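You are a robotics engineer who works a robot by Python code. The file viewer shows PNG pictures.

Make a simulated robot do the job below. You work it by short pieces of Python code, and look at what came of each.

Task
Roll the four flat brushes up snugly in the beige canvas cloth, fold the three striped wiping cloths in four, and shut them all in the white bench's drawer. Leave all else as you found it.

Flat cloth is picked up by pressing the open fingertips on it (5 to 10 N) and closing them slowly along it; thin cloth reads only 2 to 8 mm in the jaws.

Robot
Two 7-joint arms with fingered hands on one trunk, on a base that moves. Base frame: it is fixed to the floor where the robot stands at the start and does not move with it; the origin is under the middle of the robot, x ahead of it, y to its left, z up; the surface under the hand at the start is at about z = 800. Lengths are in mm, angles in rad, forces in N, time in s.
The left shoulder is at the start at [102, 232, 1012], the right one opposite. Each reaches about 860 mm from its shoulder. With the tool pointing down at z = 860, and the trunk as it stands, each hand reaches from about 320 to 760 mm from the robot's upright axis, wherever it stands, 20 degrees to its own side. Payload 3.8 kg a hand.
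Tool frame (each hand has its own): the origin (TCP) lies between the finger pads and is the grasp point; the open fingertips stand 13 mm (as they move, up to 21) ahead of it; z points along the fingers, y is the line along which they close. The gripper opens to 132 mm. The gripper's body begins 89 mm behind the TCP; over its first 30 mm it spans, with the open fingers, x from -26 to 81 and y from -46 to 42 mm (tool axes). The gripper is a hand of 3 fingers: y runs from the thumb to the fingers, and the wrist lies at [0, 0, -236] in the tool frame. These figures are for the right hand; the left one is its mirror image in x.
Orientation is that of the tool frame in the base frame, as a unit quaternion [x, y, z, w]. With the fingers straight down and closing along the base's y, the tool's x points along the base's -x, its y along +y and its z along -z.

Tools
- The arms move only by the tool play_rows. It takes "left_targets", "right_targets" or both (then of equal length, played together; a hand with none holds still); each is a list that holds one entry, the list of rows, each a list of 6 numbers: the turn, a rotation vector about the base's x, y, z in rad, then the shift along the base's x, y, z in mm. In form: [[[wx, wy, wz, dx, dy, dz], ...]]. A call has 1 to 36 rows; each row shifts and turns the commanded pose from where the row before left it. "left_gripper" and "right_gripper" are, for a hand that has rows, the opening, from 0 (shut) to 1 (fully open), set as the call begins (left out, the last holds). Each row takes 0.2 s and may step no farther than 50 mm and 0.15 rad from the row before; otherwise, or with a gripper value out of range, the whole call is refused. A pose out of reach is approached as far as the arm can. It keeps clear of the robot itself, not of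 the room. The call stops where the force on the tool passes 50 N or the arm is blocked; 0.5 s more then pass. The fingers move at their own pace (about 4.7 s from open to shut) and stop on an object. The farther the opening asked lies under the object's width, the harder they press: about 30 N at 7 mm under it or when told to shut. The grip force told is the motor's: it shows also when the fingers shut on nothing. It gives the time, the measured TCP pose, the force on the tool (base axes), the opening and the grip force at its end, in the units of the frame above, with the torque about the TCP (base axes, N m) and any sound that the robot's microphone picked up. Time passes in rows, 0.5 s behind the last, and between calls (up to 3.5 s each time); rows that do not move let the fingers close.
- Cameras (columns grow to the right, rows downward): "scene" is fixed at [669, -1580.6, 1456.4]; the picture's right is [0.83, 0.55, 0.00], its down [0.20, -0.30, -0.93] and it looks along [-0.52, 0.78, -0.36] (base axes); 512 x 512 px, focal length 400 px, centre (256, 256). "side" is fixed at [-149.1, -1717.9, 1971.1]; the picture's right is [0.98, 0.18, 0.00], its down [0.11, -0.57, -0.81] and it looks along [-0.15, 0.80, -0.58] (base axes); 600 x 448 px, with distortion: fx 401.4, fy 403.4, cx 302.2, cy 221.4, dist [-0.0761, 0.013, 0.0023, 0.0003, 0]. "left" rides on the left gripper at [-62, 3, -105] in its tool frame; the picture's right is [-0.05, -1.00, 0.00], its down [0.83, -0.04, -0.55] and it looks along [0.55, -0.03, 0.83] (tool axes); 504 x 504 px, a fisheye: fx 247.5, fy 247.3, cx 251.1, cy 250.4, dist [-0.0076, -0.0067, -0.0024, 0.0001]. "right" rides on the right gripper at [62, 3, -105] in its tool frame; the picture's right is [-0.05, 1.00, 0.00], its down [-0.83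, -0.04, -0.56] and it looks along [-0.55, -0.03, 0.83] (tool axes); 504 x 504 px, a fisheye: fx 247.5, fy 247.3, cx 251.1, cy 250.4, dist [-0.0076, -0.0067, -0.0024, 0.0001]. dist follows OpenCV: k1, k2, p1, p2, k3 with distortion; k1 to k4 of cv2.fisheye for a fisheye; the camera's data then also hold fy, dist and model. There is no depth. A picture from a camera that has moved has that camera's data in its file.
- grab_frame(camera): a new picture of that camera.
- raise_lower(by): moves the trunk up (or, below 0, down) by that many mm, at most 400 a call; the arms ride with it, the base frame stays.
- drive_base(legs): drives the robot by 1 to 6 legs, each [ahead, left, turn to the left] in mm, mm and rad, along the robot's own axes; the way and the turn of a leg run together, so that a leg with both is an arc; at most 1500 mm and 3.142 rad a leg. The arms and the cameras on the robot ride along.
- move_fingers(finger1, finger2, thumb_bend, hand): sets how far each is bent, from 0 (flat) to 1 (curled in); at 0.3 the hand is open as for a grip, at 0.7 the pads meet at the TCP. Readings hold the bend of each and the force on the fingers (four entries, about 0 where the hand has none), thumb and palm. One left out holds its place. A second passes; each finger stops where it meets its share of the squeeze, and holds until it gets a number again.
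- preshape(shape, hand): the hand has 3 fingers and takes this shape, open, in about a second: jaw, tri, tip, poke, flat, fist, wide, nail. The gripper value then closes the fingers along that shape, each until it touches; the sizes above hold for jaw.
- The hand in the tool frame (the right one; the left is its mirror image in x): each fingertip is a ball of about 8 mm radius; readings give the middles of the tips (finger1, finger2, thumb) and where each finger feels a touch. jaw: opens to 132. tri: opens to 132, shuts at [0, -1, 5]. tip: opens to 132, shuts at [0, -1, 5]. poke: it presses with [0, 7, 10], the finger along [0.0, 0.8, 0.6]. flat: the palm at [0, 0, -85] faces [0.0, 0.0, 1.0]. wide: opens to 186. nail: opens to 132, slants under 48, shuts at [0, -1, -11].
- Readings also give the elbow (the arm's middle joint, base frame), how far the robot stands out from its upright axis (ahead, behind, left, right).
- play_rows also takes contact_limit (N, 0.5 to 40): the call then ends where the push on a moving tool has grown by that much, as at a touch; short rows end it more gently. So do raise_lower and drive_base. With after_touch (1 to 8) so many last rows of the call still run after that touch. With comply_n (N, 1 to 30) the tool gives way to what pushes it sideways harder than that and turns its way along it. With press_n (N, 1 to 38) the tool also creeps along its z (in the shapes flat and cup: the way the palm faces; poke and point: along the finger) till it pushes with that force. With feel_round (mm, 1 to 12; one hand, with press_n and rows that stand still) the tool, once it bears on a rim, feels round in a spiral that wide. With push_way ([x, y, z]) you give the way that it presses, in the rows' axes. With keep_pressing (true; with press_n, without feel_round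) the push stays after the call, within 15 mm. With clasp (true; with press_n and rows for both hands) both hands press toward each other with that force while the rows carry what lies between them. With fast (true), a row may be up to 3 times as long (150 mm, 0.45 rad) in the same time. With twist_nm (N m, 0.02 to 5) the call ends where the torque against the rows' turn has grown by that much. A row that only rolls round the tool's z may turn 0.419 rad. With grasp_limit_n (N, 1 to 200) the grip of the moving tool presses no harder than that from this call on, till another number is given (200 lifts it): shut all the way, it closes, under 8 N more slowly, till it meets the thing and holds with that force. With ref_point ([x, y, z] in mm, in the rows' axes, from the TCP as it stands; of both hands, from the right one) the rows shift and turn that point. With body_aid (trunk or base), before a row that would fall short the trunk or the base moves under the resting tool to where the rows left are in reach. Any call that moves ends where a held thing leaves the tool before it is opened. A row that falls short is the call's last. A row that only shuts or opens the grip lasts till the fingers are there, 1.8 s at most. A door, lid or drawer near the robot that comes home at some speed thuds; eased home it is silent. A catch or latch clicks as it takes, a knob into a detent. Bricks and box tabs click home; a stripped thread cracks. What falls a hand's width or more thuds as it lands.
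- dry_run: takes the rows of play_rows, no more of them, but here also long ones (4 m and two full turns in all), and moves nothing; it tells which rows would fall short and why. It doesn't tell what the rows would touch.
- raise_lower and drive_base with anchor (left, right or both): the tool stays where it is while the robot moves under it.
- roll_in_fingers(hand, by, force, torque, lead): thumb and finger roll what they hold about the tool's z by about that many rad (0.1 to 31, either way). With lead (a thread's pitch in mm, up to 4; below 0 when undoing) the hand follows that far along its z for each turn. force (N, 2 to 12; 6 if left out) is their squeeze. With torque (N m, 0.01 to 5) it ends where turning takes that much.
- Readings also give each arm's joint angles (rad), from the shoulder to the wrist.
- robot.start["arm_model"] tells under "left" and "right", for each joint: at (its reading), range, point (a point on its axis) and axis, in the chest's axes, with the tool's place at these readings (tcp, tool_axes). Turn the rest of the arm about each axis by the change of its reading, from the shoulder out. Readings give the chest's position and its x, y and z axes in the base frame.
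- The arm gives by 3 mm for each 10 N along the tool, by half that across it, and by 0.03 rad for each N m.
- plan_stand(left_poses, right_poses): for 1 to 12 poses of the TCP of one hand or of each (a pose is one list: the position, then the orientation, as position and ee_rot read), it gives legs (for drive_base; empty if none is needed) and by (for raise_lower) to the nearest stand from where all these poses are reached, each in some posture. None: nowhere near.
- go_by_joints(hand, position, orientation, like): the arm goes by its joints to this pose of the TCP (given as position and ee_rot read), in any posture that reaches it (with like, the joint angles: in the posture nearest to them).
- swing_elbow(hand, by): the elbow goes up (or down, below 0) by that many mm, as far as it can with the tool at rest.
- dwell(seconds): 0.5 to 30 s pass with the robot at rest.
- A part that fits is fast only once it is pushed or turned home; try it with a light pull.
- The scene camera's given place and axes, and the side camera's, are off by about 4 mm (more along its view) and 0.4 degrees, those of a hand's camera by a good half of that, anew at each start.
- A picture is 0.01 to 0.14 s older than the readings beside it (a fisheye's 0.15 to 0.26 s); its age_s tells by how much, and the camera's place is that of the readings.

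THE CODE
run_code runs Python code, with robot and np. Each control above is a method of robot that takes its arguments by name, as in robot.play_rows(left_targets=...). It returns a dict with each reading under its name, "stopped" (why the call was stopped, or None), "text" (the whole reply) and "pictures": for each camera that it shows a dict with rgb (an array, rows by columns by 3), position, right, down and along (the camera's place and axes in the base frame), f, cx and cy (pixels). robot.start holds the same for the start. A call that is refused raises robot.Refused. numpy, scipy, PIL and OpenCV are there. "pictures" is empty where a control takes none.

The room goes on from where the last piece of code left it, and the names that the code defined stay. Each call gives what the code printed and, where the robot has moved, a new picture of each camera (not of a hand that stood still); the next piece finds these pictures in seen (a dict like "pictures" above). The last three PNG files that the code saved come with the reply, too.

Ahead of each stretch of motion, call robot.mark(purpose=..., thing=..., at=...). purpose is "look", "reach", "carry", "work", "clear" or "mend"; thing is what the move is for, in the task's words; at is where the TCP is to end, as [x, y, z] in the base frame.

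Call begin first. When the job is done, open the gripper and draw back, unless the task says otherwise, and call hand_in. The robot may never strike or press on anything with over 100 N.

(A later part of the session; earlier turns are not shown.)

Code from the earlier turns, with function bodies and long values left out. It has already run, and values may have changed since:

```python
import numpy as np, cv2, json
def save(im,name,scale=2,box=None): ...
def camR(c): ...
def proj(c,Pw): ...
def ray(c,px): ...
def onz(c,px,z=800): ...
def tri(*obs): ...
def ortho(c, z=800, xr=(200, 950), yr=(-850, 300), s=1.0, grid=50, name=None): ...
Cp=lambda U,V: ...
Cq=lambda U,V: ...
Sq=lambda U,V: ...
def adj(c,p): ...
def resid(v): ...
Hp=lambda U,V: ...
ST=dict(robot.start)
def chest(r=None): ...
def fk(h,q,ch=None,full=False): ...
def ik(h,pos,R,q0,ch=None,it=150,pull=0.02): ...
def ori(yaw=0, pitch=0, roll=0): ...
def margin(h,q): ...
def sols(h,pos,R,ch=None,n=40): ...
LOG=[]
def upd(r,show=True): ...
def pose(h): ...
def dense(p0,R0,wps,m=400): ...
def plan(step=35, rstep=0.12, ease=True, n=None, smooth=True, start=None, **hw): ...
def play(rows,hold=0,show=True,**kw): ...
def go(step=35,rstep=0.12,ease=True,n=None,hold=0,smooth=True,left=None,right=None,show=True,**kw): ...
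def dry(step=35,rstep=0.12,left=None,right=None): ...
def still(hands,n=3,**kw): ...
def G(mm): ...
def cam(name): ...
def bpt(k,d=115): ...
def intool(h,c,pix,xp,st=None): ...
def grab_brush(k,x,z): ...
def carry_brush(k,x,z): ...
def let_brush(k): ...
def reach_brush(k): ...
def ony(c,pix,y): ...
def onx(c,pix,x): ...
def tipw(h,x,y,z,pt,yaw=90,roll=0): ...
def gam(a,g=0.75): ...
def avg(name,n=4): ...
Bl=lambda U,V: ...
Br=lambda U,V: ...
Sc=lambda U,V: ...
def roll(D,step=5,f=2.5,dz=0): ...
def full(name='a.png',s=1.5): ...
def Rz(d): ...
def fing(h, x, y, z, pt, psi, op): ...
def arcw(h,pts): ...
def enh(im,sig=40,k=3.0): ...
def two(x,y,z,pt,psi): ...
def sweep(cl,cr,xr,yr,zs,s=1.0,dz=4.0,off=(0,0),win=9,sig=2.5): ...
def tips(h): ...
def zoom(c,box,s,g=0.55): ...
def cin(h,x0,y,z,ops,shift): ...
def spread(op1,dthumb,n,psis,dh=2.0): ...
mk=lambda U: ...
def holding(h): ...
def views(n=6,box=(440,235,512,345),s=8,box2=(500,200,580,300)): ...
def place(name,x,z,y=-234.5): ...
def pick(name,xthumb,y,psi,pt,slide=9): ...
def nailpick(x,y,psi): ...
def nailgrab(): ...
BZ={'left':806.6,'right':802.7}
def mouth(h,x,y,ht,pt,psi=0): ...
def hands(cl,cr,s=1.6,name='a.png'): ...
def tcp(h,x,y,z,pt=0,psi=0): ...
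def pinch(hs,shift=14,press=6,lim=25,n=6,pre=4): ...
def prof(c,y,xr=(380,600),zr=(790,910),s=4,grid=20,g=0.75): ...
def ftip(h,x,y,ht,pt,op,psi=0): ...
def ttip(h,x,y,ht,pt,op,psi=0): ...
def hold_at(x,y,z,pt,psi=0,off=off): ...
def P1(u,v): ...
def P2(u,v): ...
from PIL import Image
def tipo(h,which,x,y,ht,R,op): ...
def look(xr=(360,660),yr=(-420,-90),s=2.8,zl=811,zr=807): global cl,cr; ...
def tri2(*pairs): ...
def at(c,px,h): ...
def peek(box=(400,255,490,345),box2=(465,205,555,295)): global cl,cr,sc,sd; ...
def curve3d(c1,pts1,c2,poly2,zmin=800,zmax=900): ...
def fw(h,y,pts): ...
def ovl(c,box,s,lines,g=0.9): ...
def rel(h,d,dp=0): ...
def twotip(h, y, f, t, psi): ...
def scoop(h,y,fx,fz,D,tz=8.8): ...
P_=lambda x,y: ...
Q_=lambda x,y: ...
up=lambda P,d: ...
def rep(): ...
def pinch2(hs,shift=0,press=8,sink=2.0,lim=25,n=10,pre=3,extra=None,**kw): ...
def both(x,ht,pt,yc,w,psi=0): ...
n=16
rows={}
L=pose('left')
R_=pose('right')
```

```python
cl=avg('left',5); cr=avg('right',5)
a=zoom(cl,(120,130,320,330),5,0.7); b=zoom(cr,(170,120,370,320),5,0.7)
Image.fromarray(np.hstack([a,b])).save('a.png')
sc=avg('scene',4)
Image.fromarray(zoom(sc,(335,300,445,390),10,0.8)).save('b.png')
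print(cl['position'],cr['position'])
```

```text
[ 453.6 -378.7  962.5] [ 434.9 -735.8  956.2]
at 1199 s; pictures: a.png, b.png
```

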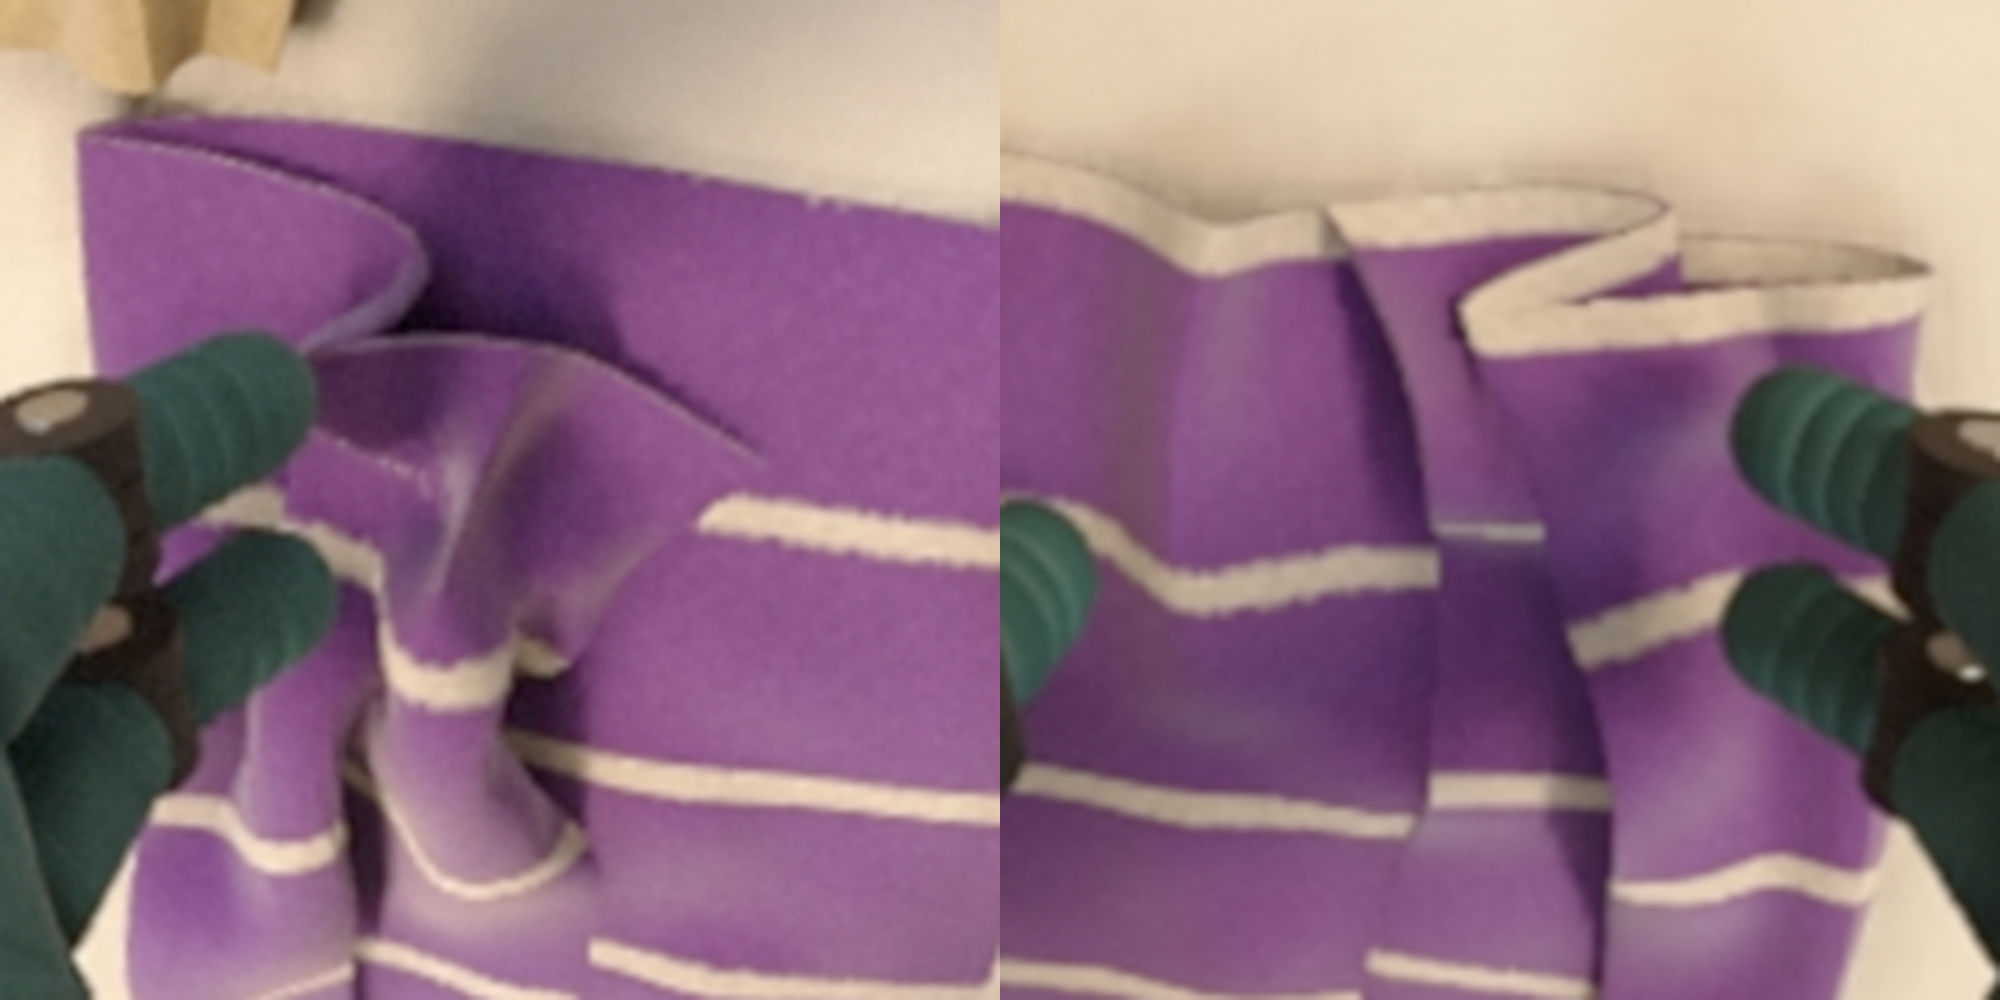

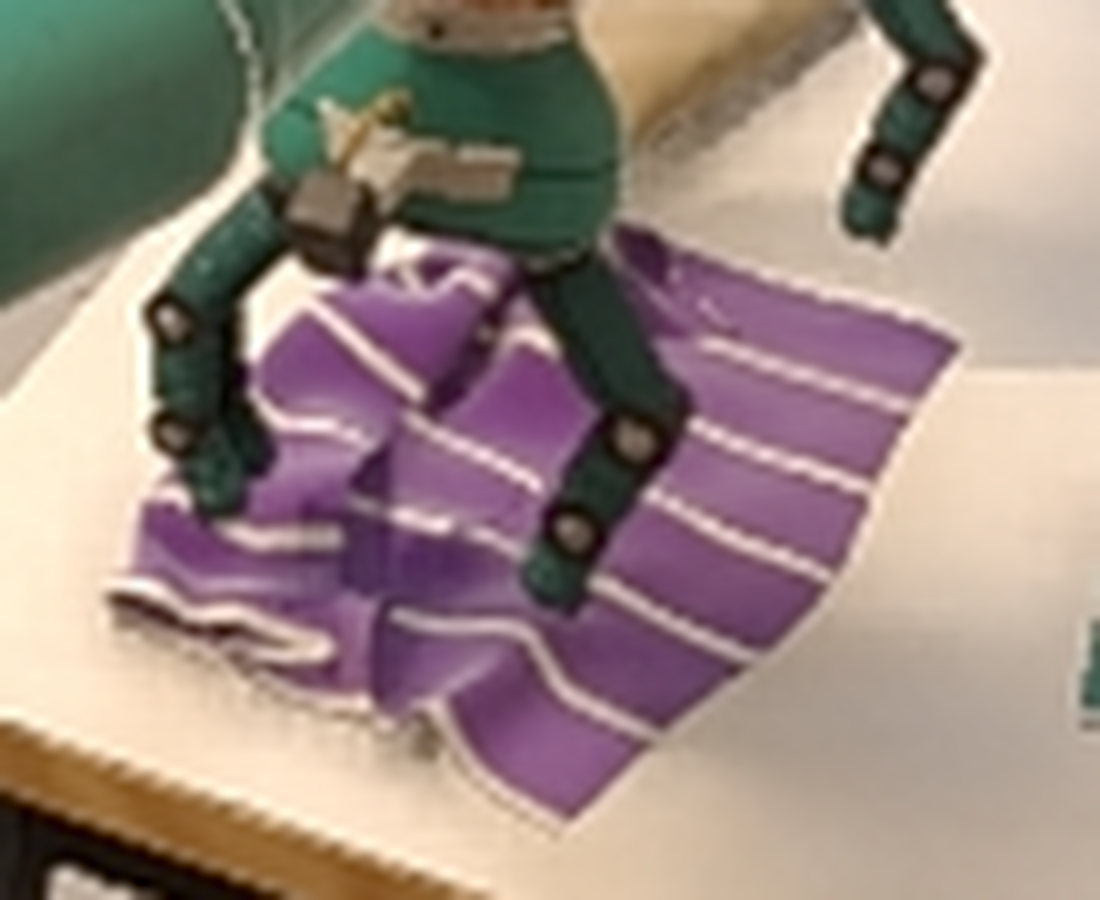

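```python
def span(h,f,t,ht,dz=0.8):
    # fingers' midpoint f, thumb t (x in right frame,y), both at ht; thumb dz lower than level
    f=np.array(f,float);t=np.array(t,float);d=t-f;D=np.linalg.norm(d);psi=np.degrees(np.arctan2(d[1],d[0]))
    pt=-np.degrees(dz/D)
    return ftip(h,f[0],f[1],ht,pt,D-16.8,psi),D-16.8
robot.mark(purpose="reach",thing="purple striped wiping cloth",at=[410,-560,820])
PL,oL=span('left',(387,-439),(451,-458),17,1.2); PR,oR=span('right',(374,-668),(430,-668),19,1.2)
print(oL,oR)
go(left=[up(PL,22),PL],right=[up(PR,20),PR],step=18,left_gripper=G(oL),right_gripper=G(oR),hold=1)
rep(); T0={h:np.array(ST[h+'_wrist_torque']) for h in('left','right')}; F0={h:np.array(ST[h+'_force']) for h in('left','right')}; print(T0)
still(['left','right'],7,press_n=5,show=False)
rep()
for h in('left','right'): print(h,np.array(ST[h+'_wrist_torque'])-T0[h],np.array(ST[h+'_force'])-F0[h])
look((330,620),(-780,-340),2,810,806)
```

```text
49.96076692189807 39.2
t=1200.8 stop=None
 l p=[416.4, -448.6, 828.0] F=[-0.6, 0.2, 0.8] open=49.6 g=0.2
 r p=[402.0, -668.2, 826.2] F=[-0.2, -1.0, -0.2] open=37.6 g=0.1
left [[391.4, -427.4, 17.1], [384.4, -450.3, 17.0], [452.2, -459.2, 17.0]] [0.0, 0.1, 0.1, 0.0, 0.1, 0.1] [-0.6, 0.2, 0.8] 67.4
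right [[375.3, -680.2, 19.6], [374.9, -656.2, 19.5], [430.1, -668.4, 19.2]] [0.1, 0.1, 0.1, 0.0, 0.0, 0.0] [-0.2, -1.0, -0.2] 55.0
{'left': array([-0.03, -0.09,  0.  ]), 'right': array([ 0.15, -0.03, -0.03])}
left [[391.7, -427.5, 9.7], [384.7, -450.4, 9.5], [452.5, -459.3, 9.8]] [0.0, 0.0, 0.0, 0.0, 0.0, 0.0] [-0.4, 0.3, 4.4] 67.4
right [[375.4, -680.2, 10.9], [375.0, -656.2, 10.8], [430.2, -668.4, 10.7]] [0.0, 0.1, 0.0, 0.0, 0.0, 0.0] [-0.2, -1.2, 3.4] 55.0
left [ 0.02 -0.04  0.01] [0.2 0.1 3.6]
right [-0.02 -0.1   0.  ] [ 0.  -0.2  3.6]
at 1203 s; pictures: scene, right, left, side, a.png, c.png
```

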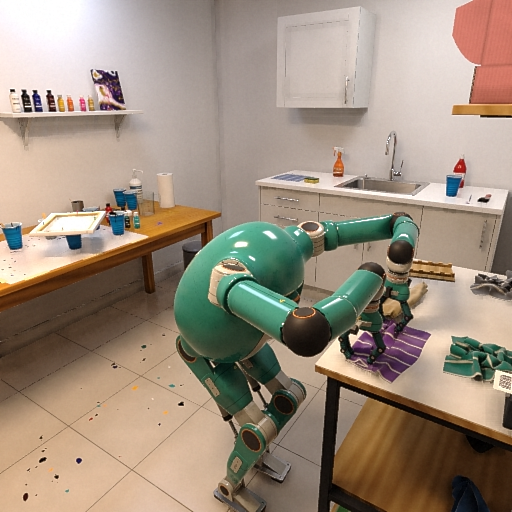

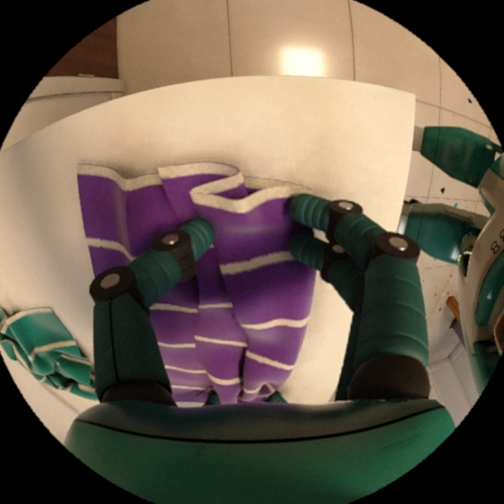

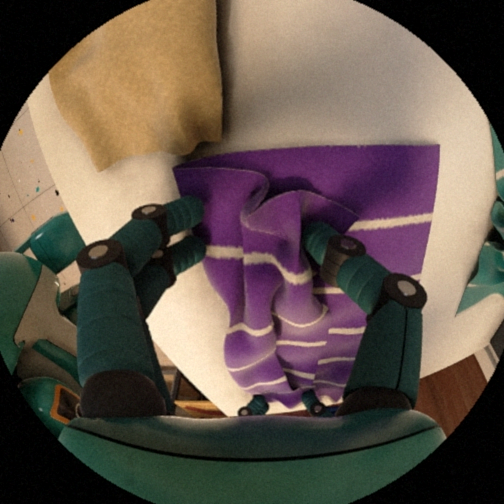

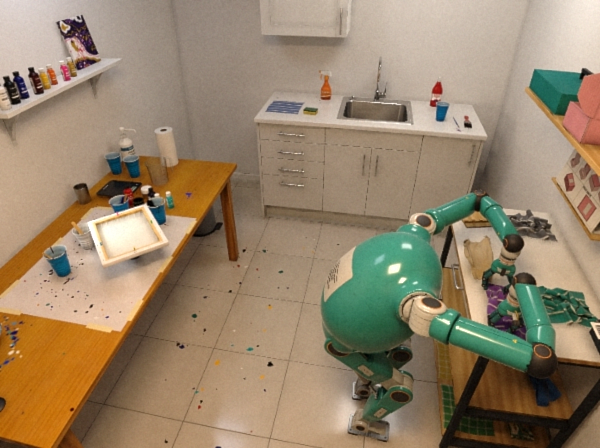

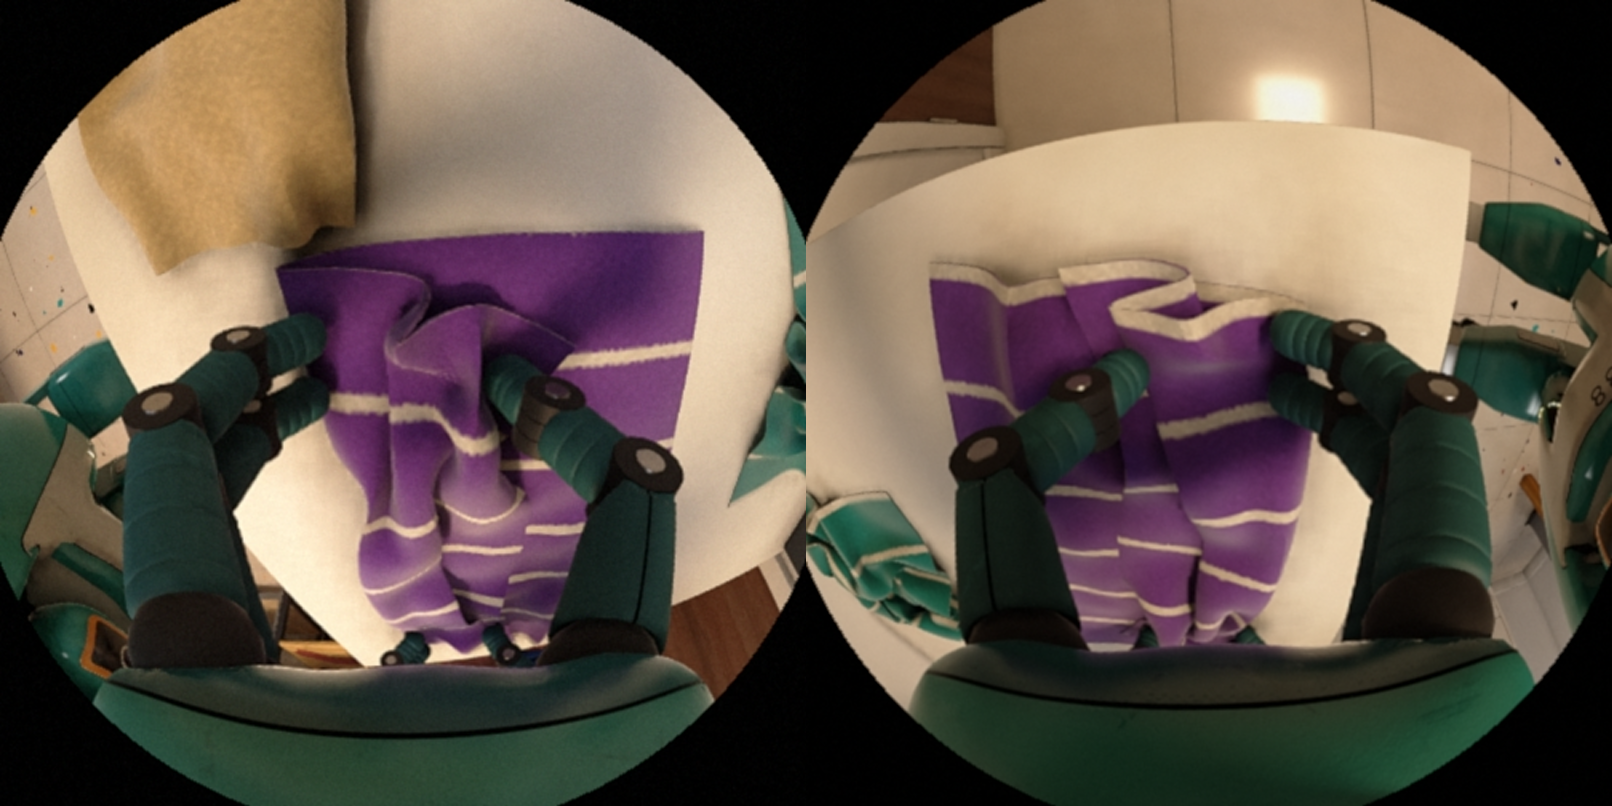

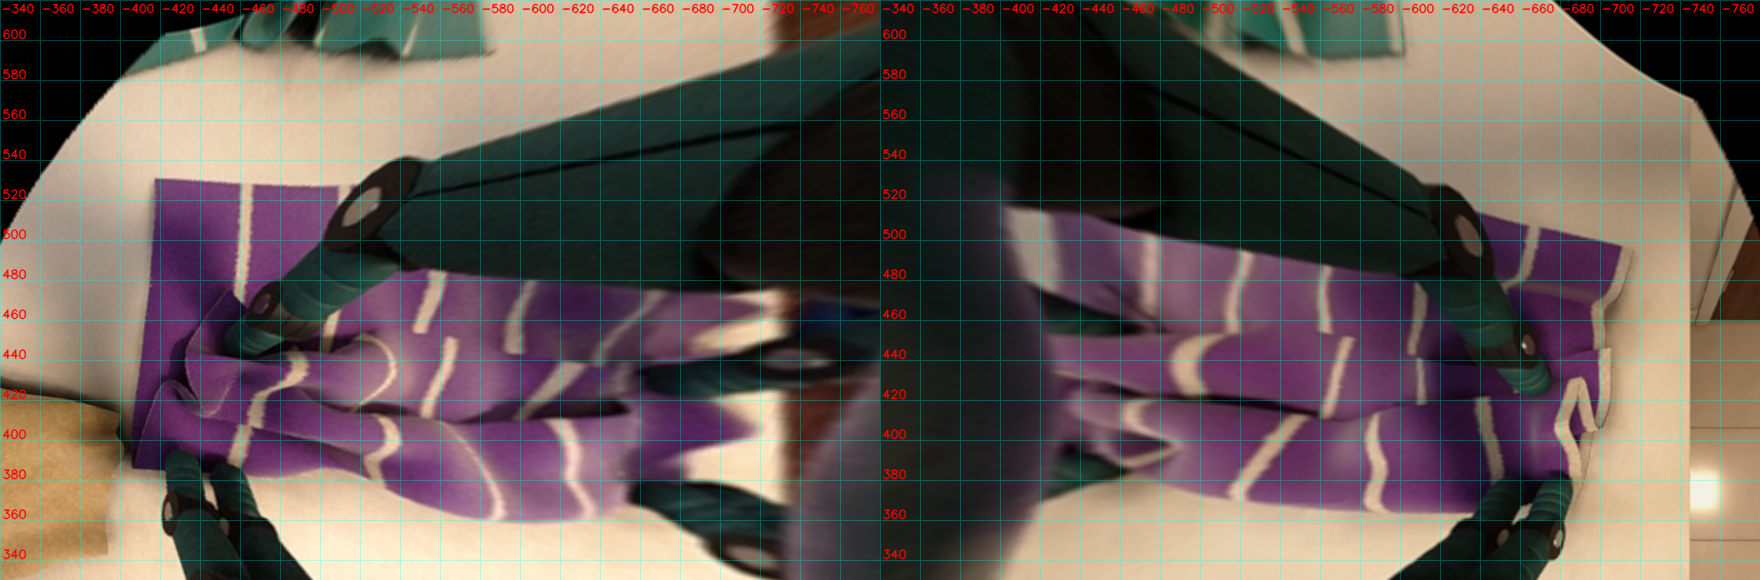

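```python
robot.mark(purpose="work",thing="purple striped wiping cloth",at=[445,-555,818])
def spanh(h,f,t,hf,htt):
    f=np.array(f,float);t=np.array(t,float);d=t-f;D0=np.linalg.norm(d);psi=np.degrees(np.arctan2(d[1],d[0]))
    D=np.hypot(D0,htt-hf); pt=np.degrees(np.arctan2(htt-hf,D0))-np.degrees(0.8/D)
    return ftip(h,f[0],f[1],hf,pt,D-16.8,psi),D-16.8
A,oA=spanh('left',(392,-440),(452.5,-459.3),20,10.5)
B,oB=spanh('left',(397,-440.5),(452.5,-459.3),17,10.5)
C,oC=spanh('left',(397,-440.5),(452.5,-459.3),9.3,10.1)
Rr,oRr=spanh('right',(375.2,-668.2),(430.2,-668.4),9.9,10.7)
go(left=[A,B,C],right=[pose('right'),pose('right'),Rr],step=8,rstep=0.06,left_gripper=G(oC),show=False)
still(['left','right'],3,press_n=5,show=False)
rep()
for h in('left','right'): print(h,np.array(ST[h+'_wrist_torque'])-T0[h],np.array(ST[h+'_force'])-F0[h])
def spread(tg,press=5,rate=5.5,**kw):
    # tg: {h:(f,t)} final finger and thumb places; rows in step with the opening
    rows={};g={}
    for h,(f,t) in tg.items():
        z=(tips(h)[:2,2].mean()-BZ[h]); P,o=spanh(h,f,t,z,z+0.8)
        n=max(2,int(round(abs(o-ST[h+'_opening'])/rate)))
        rows[h]=plan(n=n,ease=False,**{h:[P]})[h]; g[h+'_gripper']=G(o)
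    N=max(len(r) for r in rows.values())+1
    for h in rows: rows[h]=np.vstack([rows[h],np.zeros((N-len(rows[h]),6))])
    play(rows,press_n=press,show=False,**g,**kw); print(ST['stopped']); rep()
    for h in tg: print(h,np.array(ST[h+'_wrist_torque'])-T0[h],np.array(ST[h+'_force'])-F0[h])
spread({'left':((397,-440.5),(482,-448)),'right':((375.2,-668.2),(462,-668.4))})
look((330,620),(-780,-340),2,810,806)
```

```text
left [[413.4, -433.5, 8.5], [404.8, -456.0, 9.0], [439.4, -453.9, 10.3]] [0.1, 0.0, 0.0, 0.1, 0.0, 0.1] [-0.6, 0.1, 4.8] 31.6
right [[375.0, -680.1, 10.1], [373.2, -656.1, 9.4], [430.9, -668.5, 9.9]] [0.0, 0.1, 0.0, 0.0, 0.0, 0.0] [-0.2, -1.6, 4.9] 56.8
left [0.09 0.03 0.  ] [ 0.  -0.1  4. ]
right [-0.03 -0.15 -0.02] [ 0.  -0.6  5.1]
None
left [[419.7, -431.3, 8.9], [415.1, -454.9, 8.8], [459.4, -447.0, 9.1]] [0.0, 0.1, 0.0, 0.0, 0.0, 0.0] [-2.1, -1.1, 6.5] 42.1
right [[376.3, -679.7, 7.0], [378.3, -654.9, 7.3], [464.3, -667.7, 9.9]] [0.1, 1.9, 0.0, 0.0, 0.1, 0.0] [1.2, -0.7, 6.3] 87.0
left [0.1  0.04 0.01] [-1.5 -1.3  5.7]
right [ 0.03 -0.17  0.02] [1.4 0.3 6.5]
at 1208 s; pictures: scene, right, left, side, a.png, c.png
```

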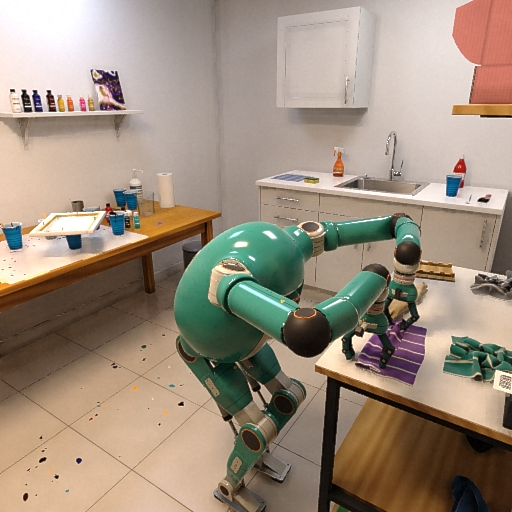

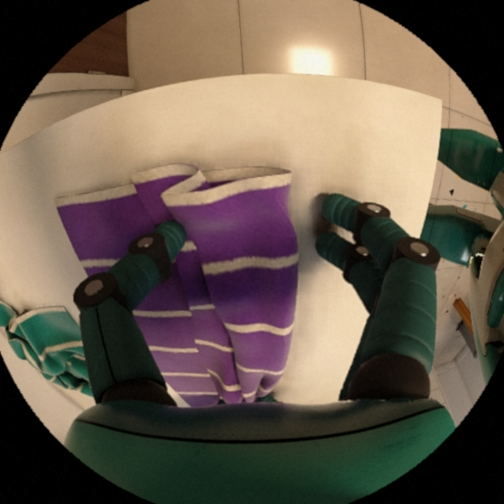

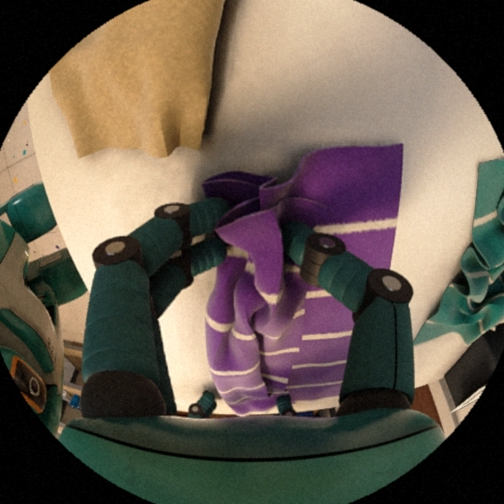

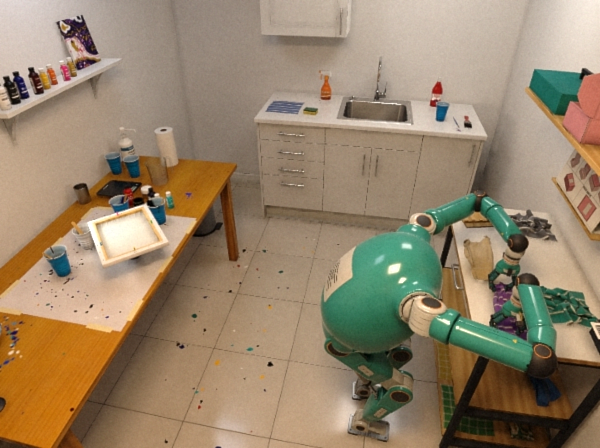

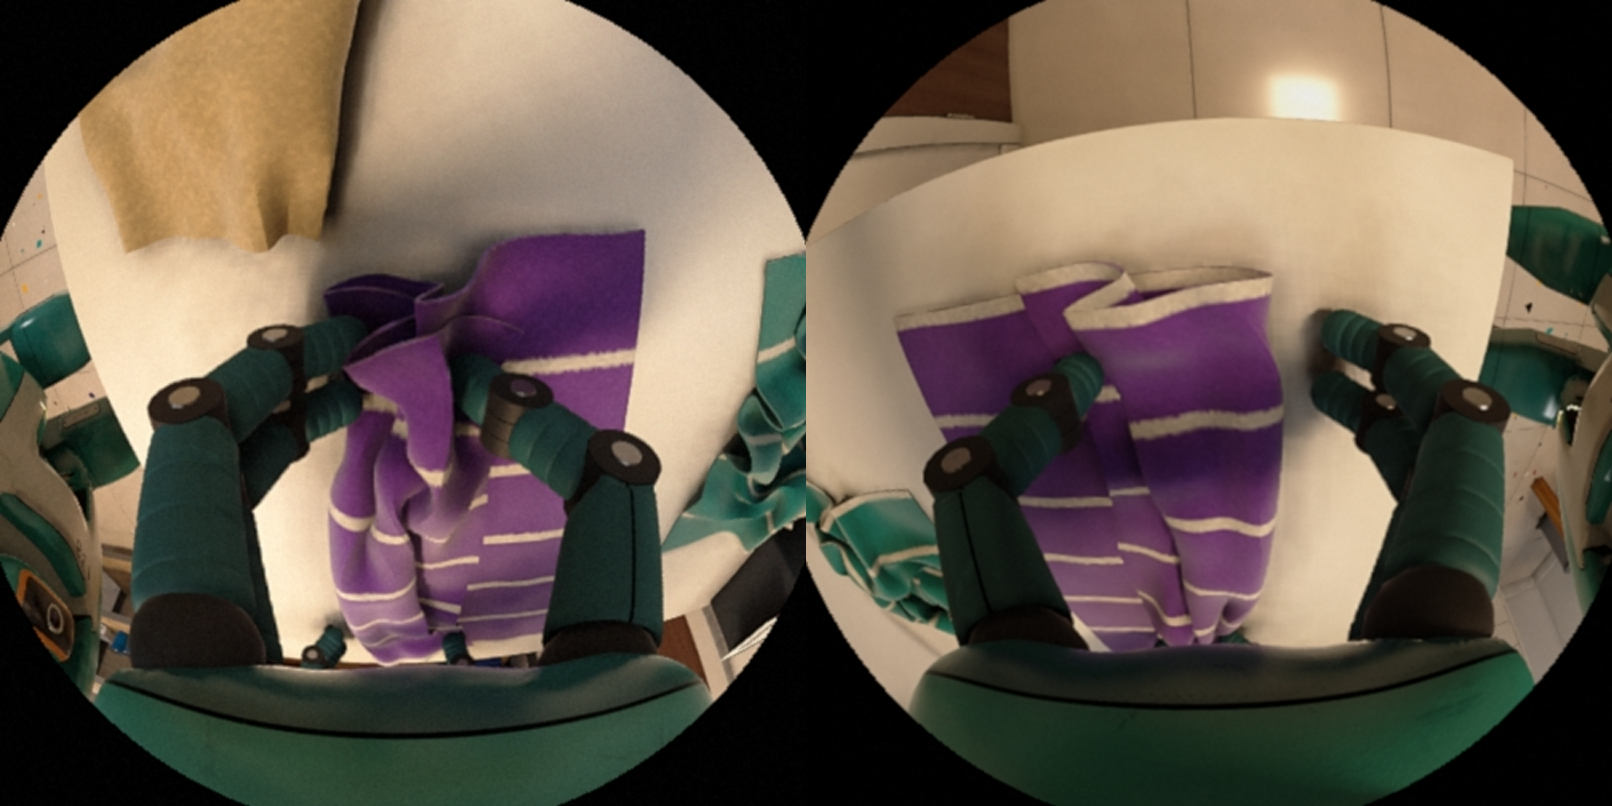

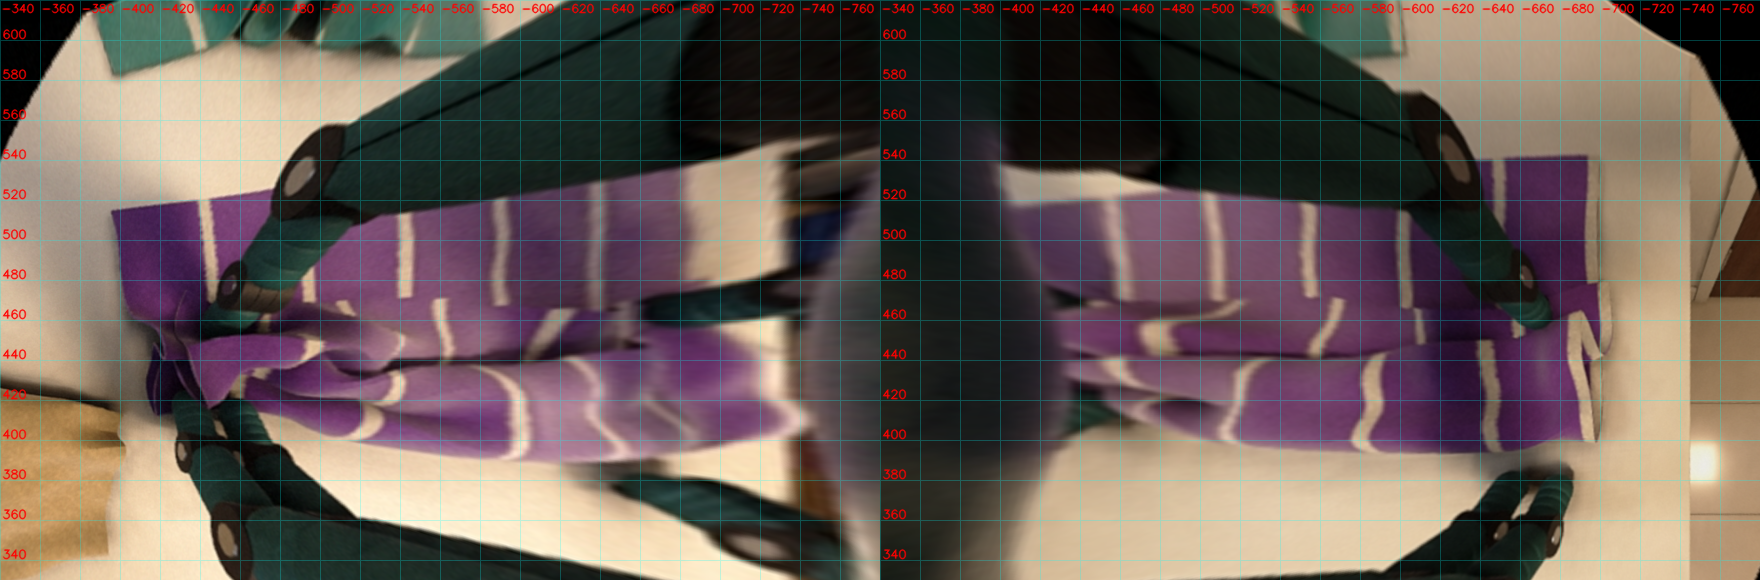

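```python
robot.mark(purpose="mend",thing="purple striped wiping cloth",at=[505,-550,850])
L=pose('left');R_=pose('right')
go(left=[up(L,14)],right=[up(R_,14)],step=8,left_gripper=G(45),show=False); print(ST['stopped']); rep()
L=pose('left');R_=pose('right')
go(left=[up(L,28),mouth('left',494,-424,50,0,4)],right=[up(R_,28),mouth('right',511,-672,50,0,2)],step=25,left_gripper=G(34),right_gripper=G(34),hold=1)
rep()
look((330,620),(-780,-340),2,808,804)
```

```text
None
left [[408.4, -430.4, 18.9], [407.8, -453.6, 18.2], [471.2, -446.8, 19.2]] [0.0, 0.0, 0.1, 0.1, 0.0, 0.0] [-0.5, 0.0, 0.5] 63.3
right [[375.6, -679.9, 19.0], [375.5, -656.4, 19.3], [463.7, -667.8, 21.2]] [0.0, 0.0, 0.0, 0.0, 0.0, 0.0] [-0.3, -1.0, -0.2] 88.2
t=1211.2 stop=None
 l p=[491.6, -423.1, 862.4] F=[-0.1, -0.2, 0.6] open=33.3 g=0.1
 r p=[511.1, -672.5, 858.2] F=[-0.3, -0.8, -0.2] open=34.2 g=0.1
left [[470.2, -413.7, 51.0], [470.8, -438.0, 50.8], [520.3, -421.5, 51.9]] [0.0, 0.0, 0.1, 0.1, 0.0, 0.0] [-0.1, -0.2, 0.6] 50.0
right [[486.8, -685.3, 50.0], [485.5, -661.6, 51.3], [537.2, -671.4, 51.1]] [0.1, 0.0, 0.0, 0.0, 0.0, 0.0] [-0.3, -0.8, -0.2] 51.0
at 1211 s; pictures: scene, right, left, side, a.png, c.png
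```

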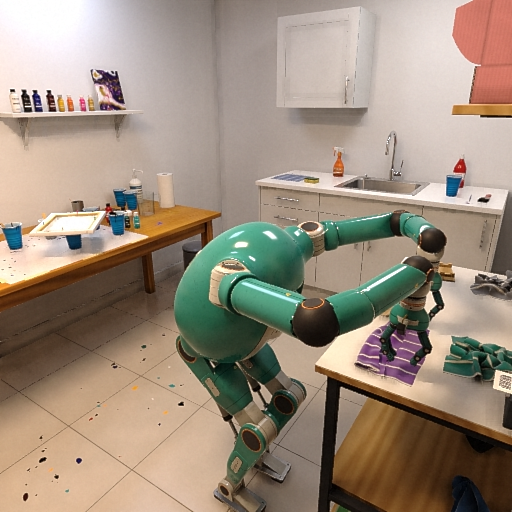

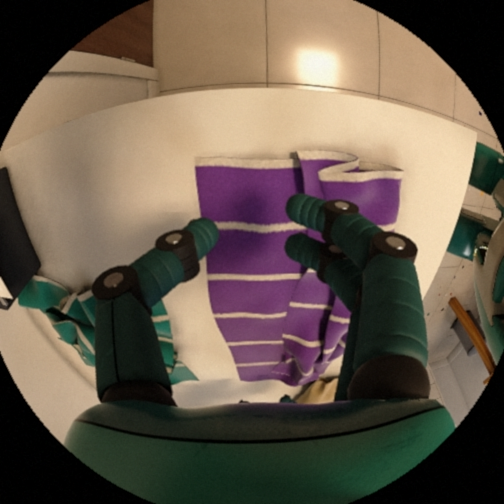

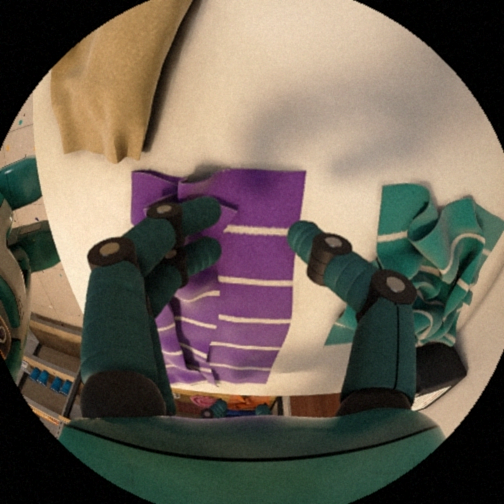

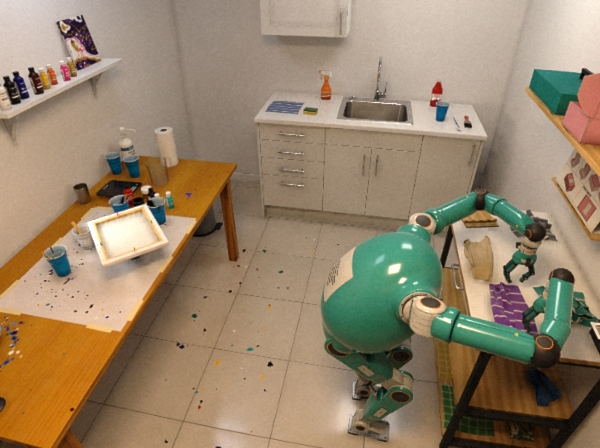

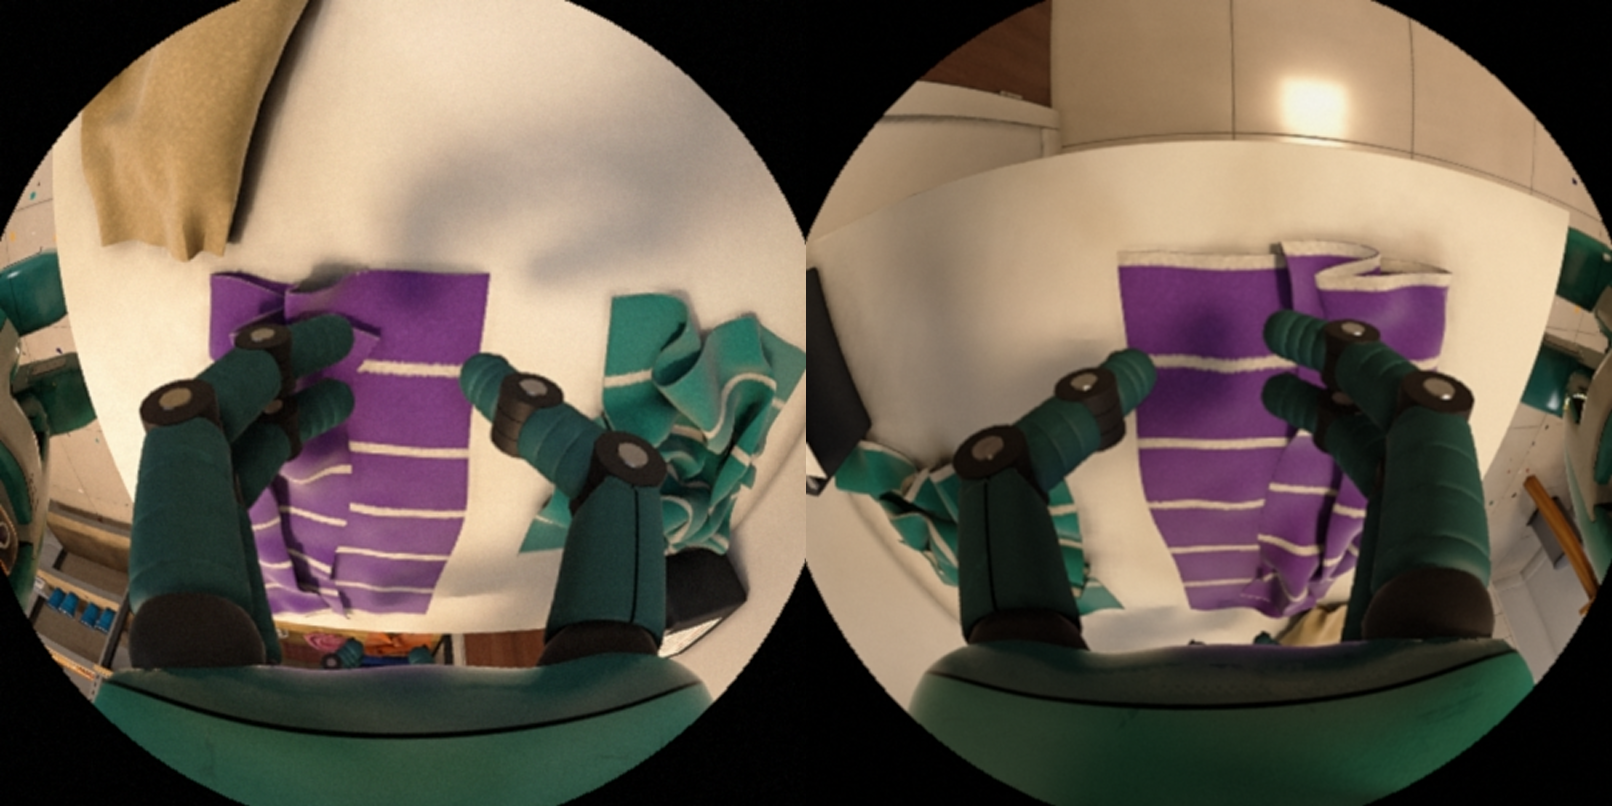

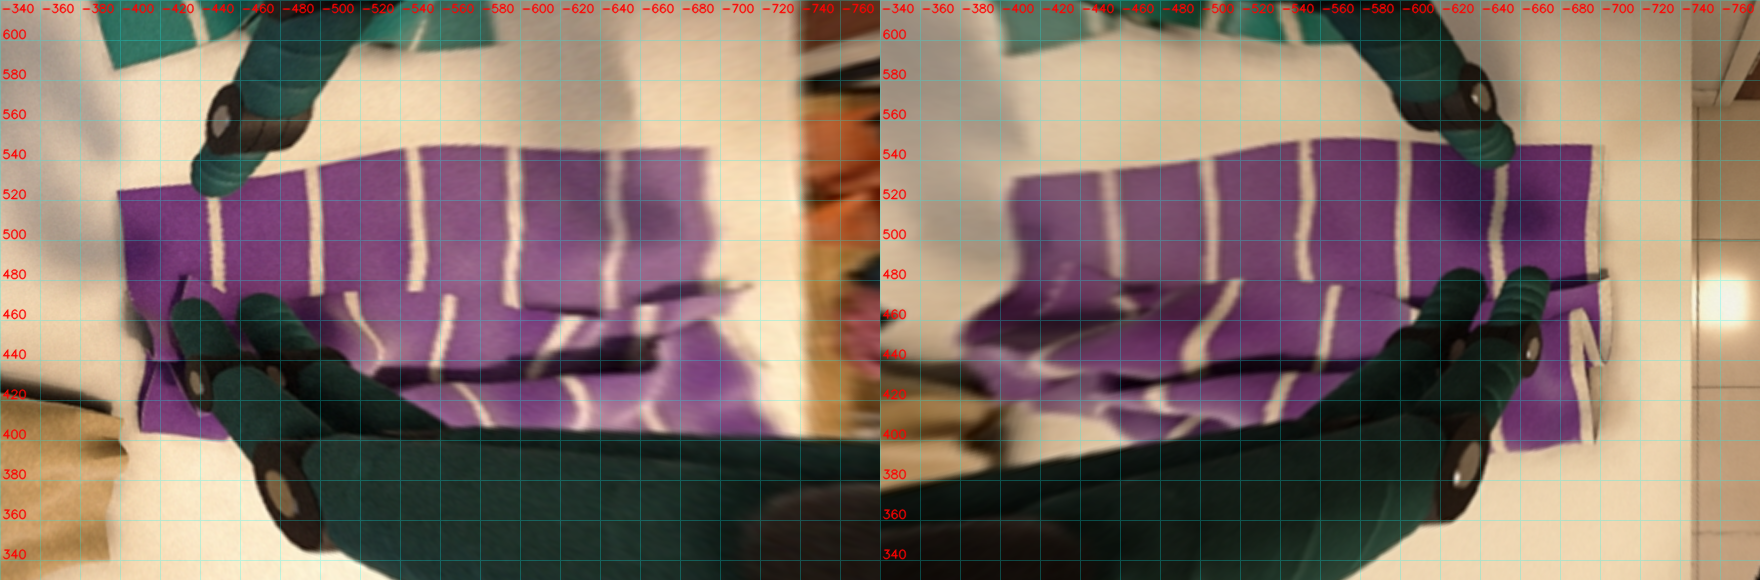

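```python
robot.mark(purpose="mend",thing="purple striped wiping cloth",at=[505,-550,815])
A,oA=spanh('left',(493,-424),(538,-421),22,22.8); A2,_=spanh('left',(491,-424),(536,-421),11.5,12.3); B,_=spanh('left',(477,-425),(522,-422),10,10.8)
C,oC=spanh('right',(487,-675),(537,-675),10,10.8)
go(left=[A,A2,B],right=[up(C,22),up(C,8),C],step=12,left_gripper=G(oA),show=False); rep()
pinch2(['left','right'],shift=0,pre=5)
go(left=[up(pose('left'),40)],right=[up(pose('right'),40)],step=12)
rep()
look((330,620),(-780,-340),2,808,804)
```

```text
left [[477.2, -413.5, 9.9], [479.2, -437.5, 9.7], [522.9, -422.6, 10.3]] [0.0, 0.0, 0.0, 0.1, 0.0, 0.0] [-0.1, -0.3, 0.4] 44.8
right [[487.1, -686.5, 9.4], [486.5, -662.8, 10.6], [537.8, -674.1, 10.7]] [0.1, 0.1, 0.0, 0.0, 0.0, 0.0] [-0.5, -0.7, -0.2] 51.0
left pressed [[476.8, -413.8, 8.7], [478.2, -437.9, 8.6], [522.0, -423.1, 9.2]] [0.7, 1.3, 8.8]
right pressed [[486.8, -686.5, 7.8], [486.2, -662.8, 9.0], [537.5, -674.1, 9.3]] [-0.2, -2.0, 7.9]
left holding 14.2 open 4.1 F [-1.3, 0.2, 9.8] [[-11.1, 6.0, 4.6], [12.2, 8.1, 2.8], [-0.5, -7.2, 1.3]]
right holding 15.5 open 0.9 F [-2.3, -2.1, 10.6] [[12.3, 3.2, 3.8], [-11.8, 4.6, 5.0], [-0.5, -11.6, 2.2]]
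t=1220.8 stop=None
 l p=[496.4, -423.9, 854.3] F=[-0.6, -1.0, 0.3] open=3.7 g=25.1
 r p=[511.4, -674.6, 850.8] F=[-0.4, -0.1, -0.2] open=0.3 g=25.2
left [[492.7, -413.2, 43.1], [492.1, -436.6, 44.9], [506.6, -422.9, 46.4]] [0.0, 0.1, 0.1, 0.0, 0.0, 0.1] [-0.6, -1.0, 0.3] 14.2
right [[508.6, -686.4, 44.1], [506.8, -662.8, 43.1], [522.7, -674.8, 44.3]] [0.1, 0.0, 0.0, 0.0, 0.0, 0.1] [-0.4, -0.1, -0.2] 15.1
at 1221 s; pictures: scene, right, left, side, a.png, c.png
```

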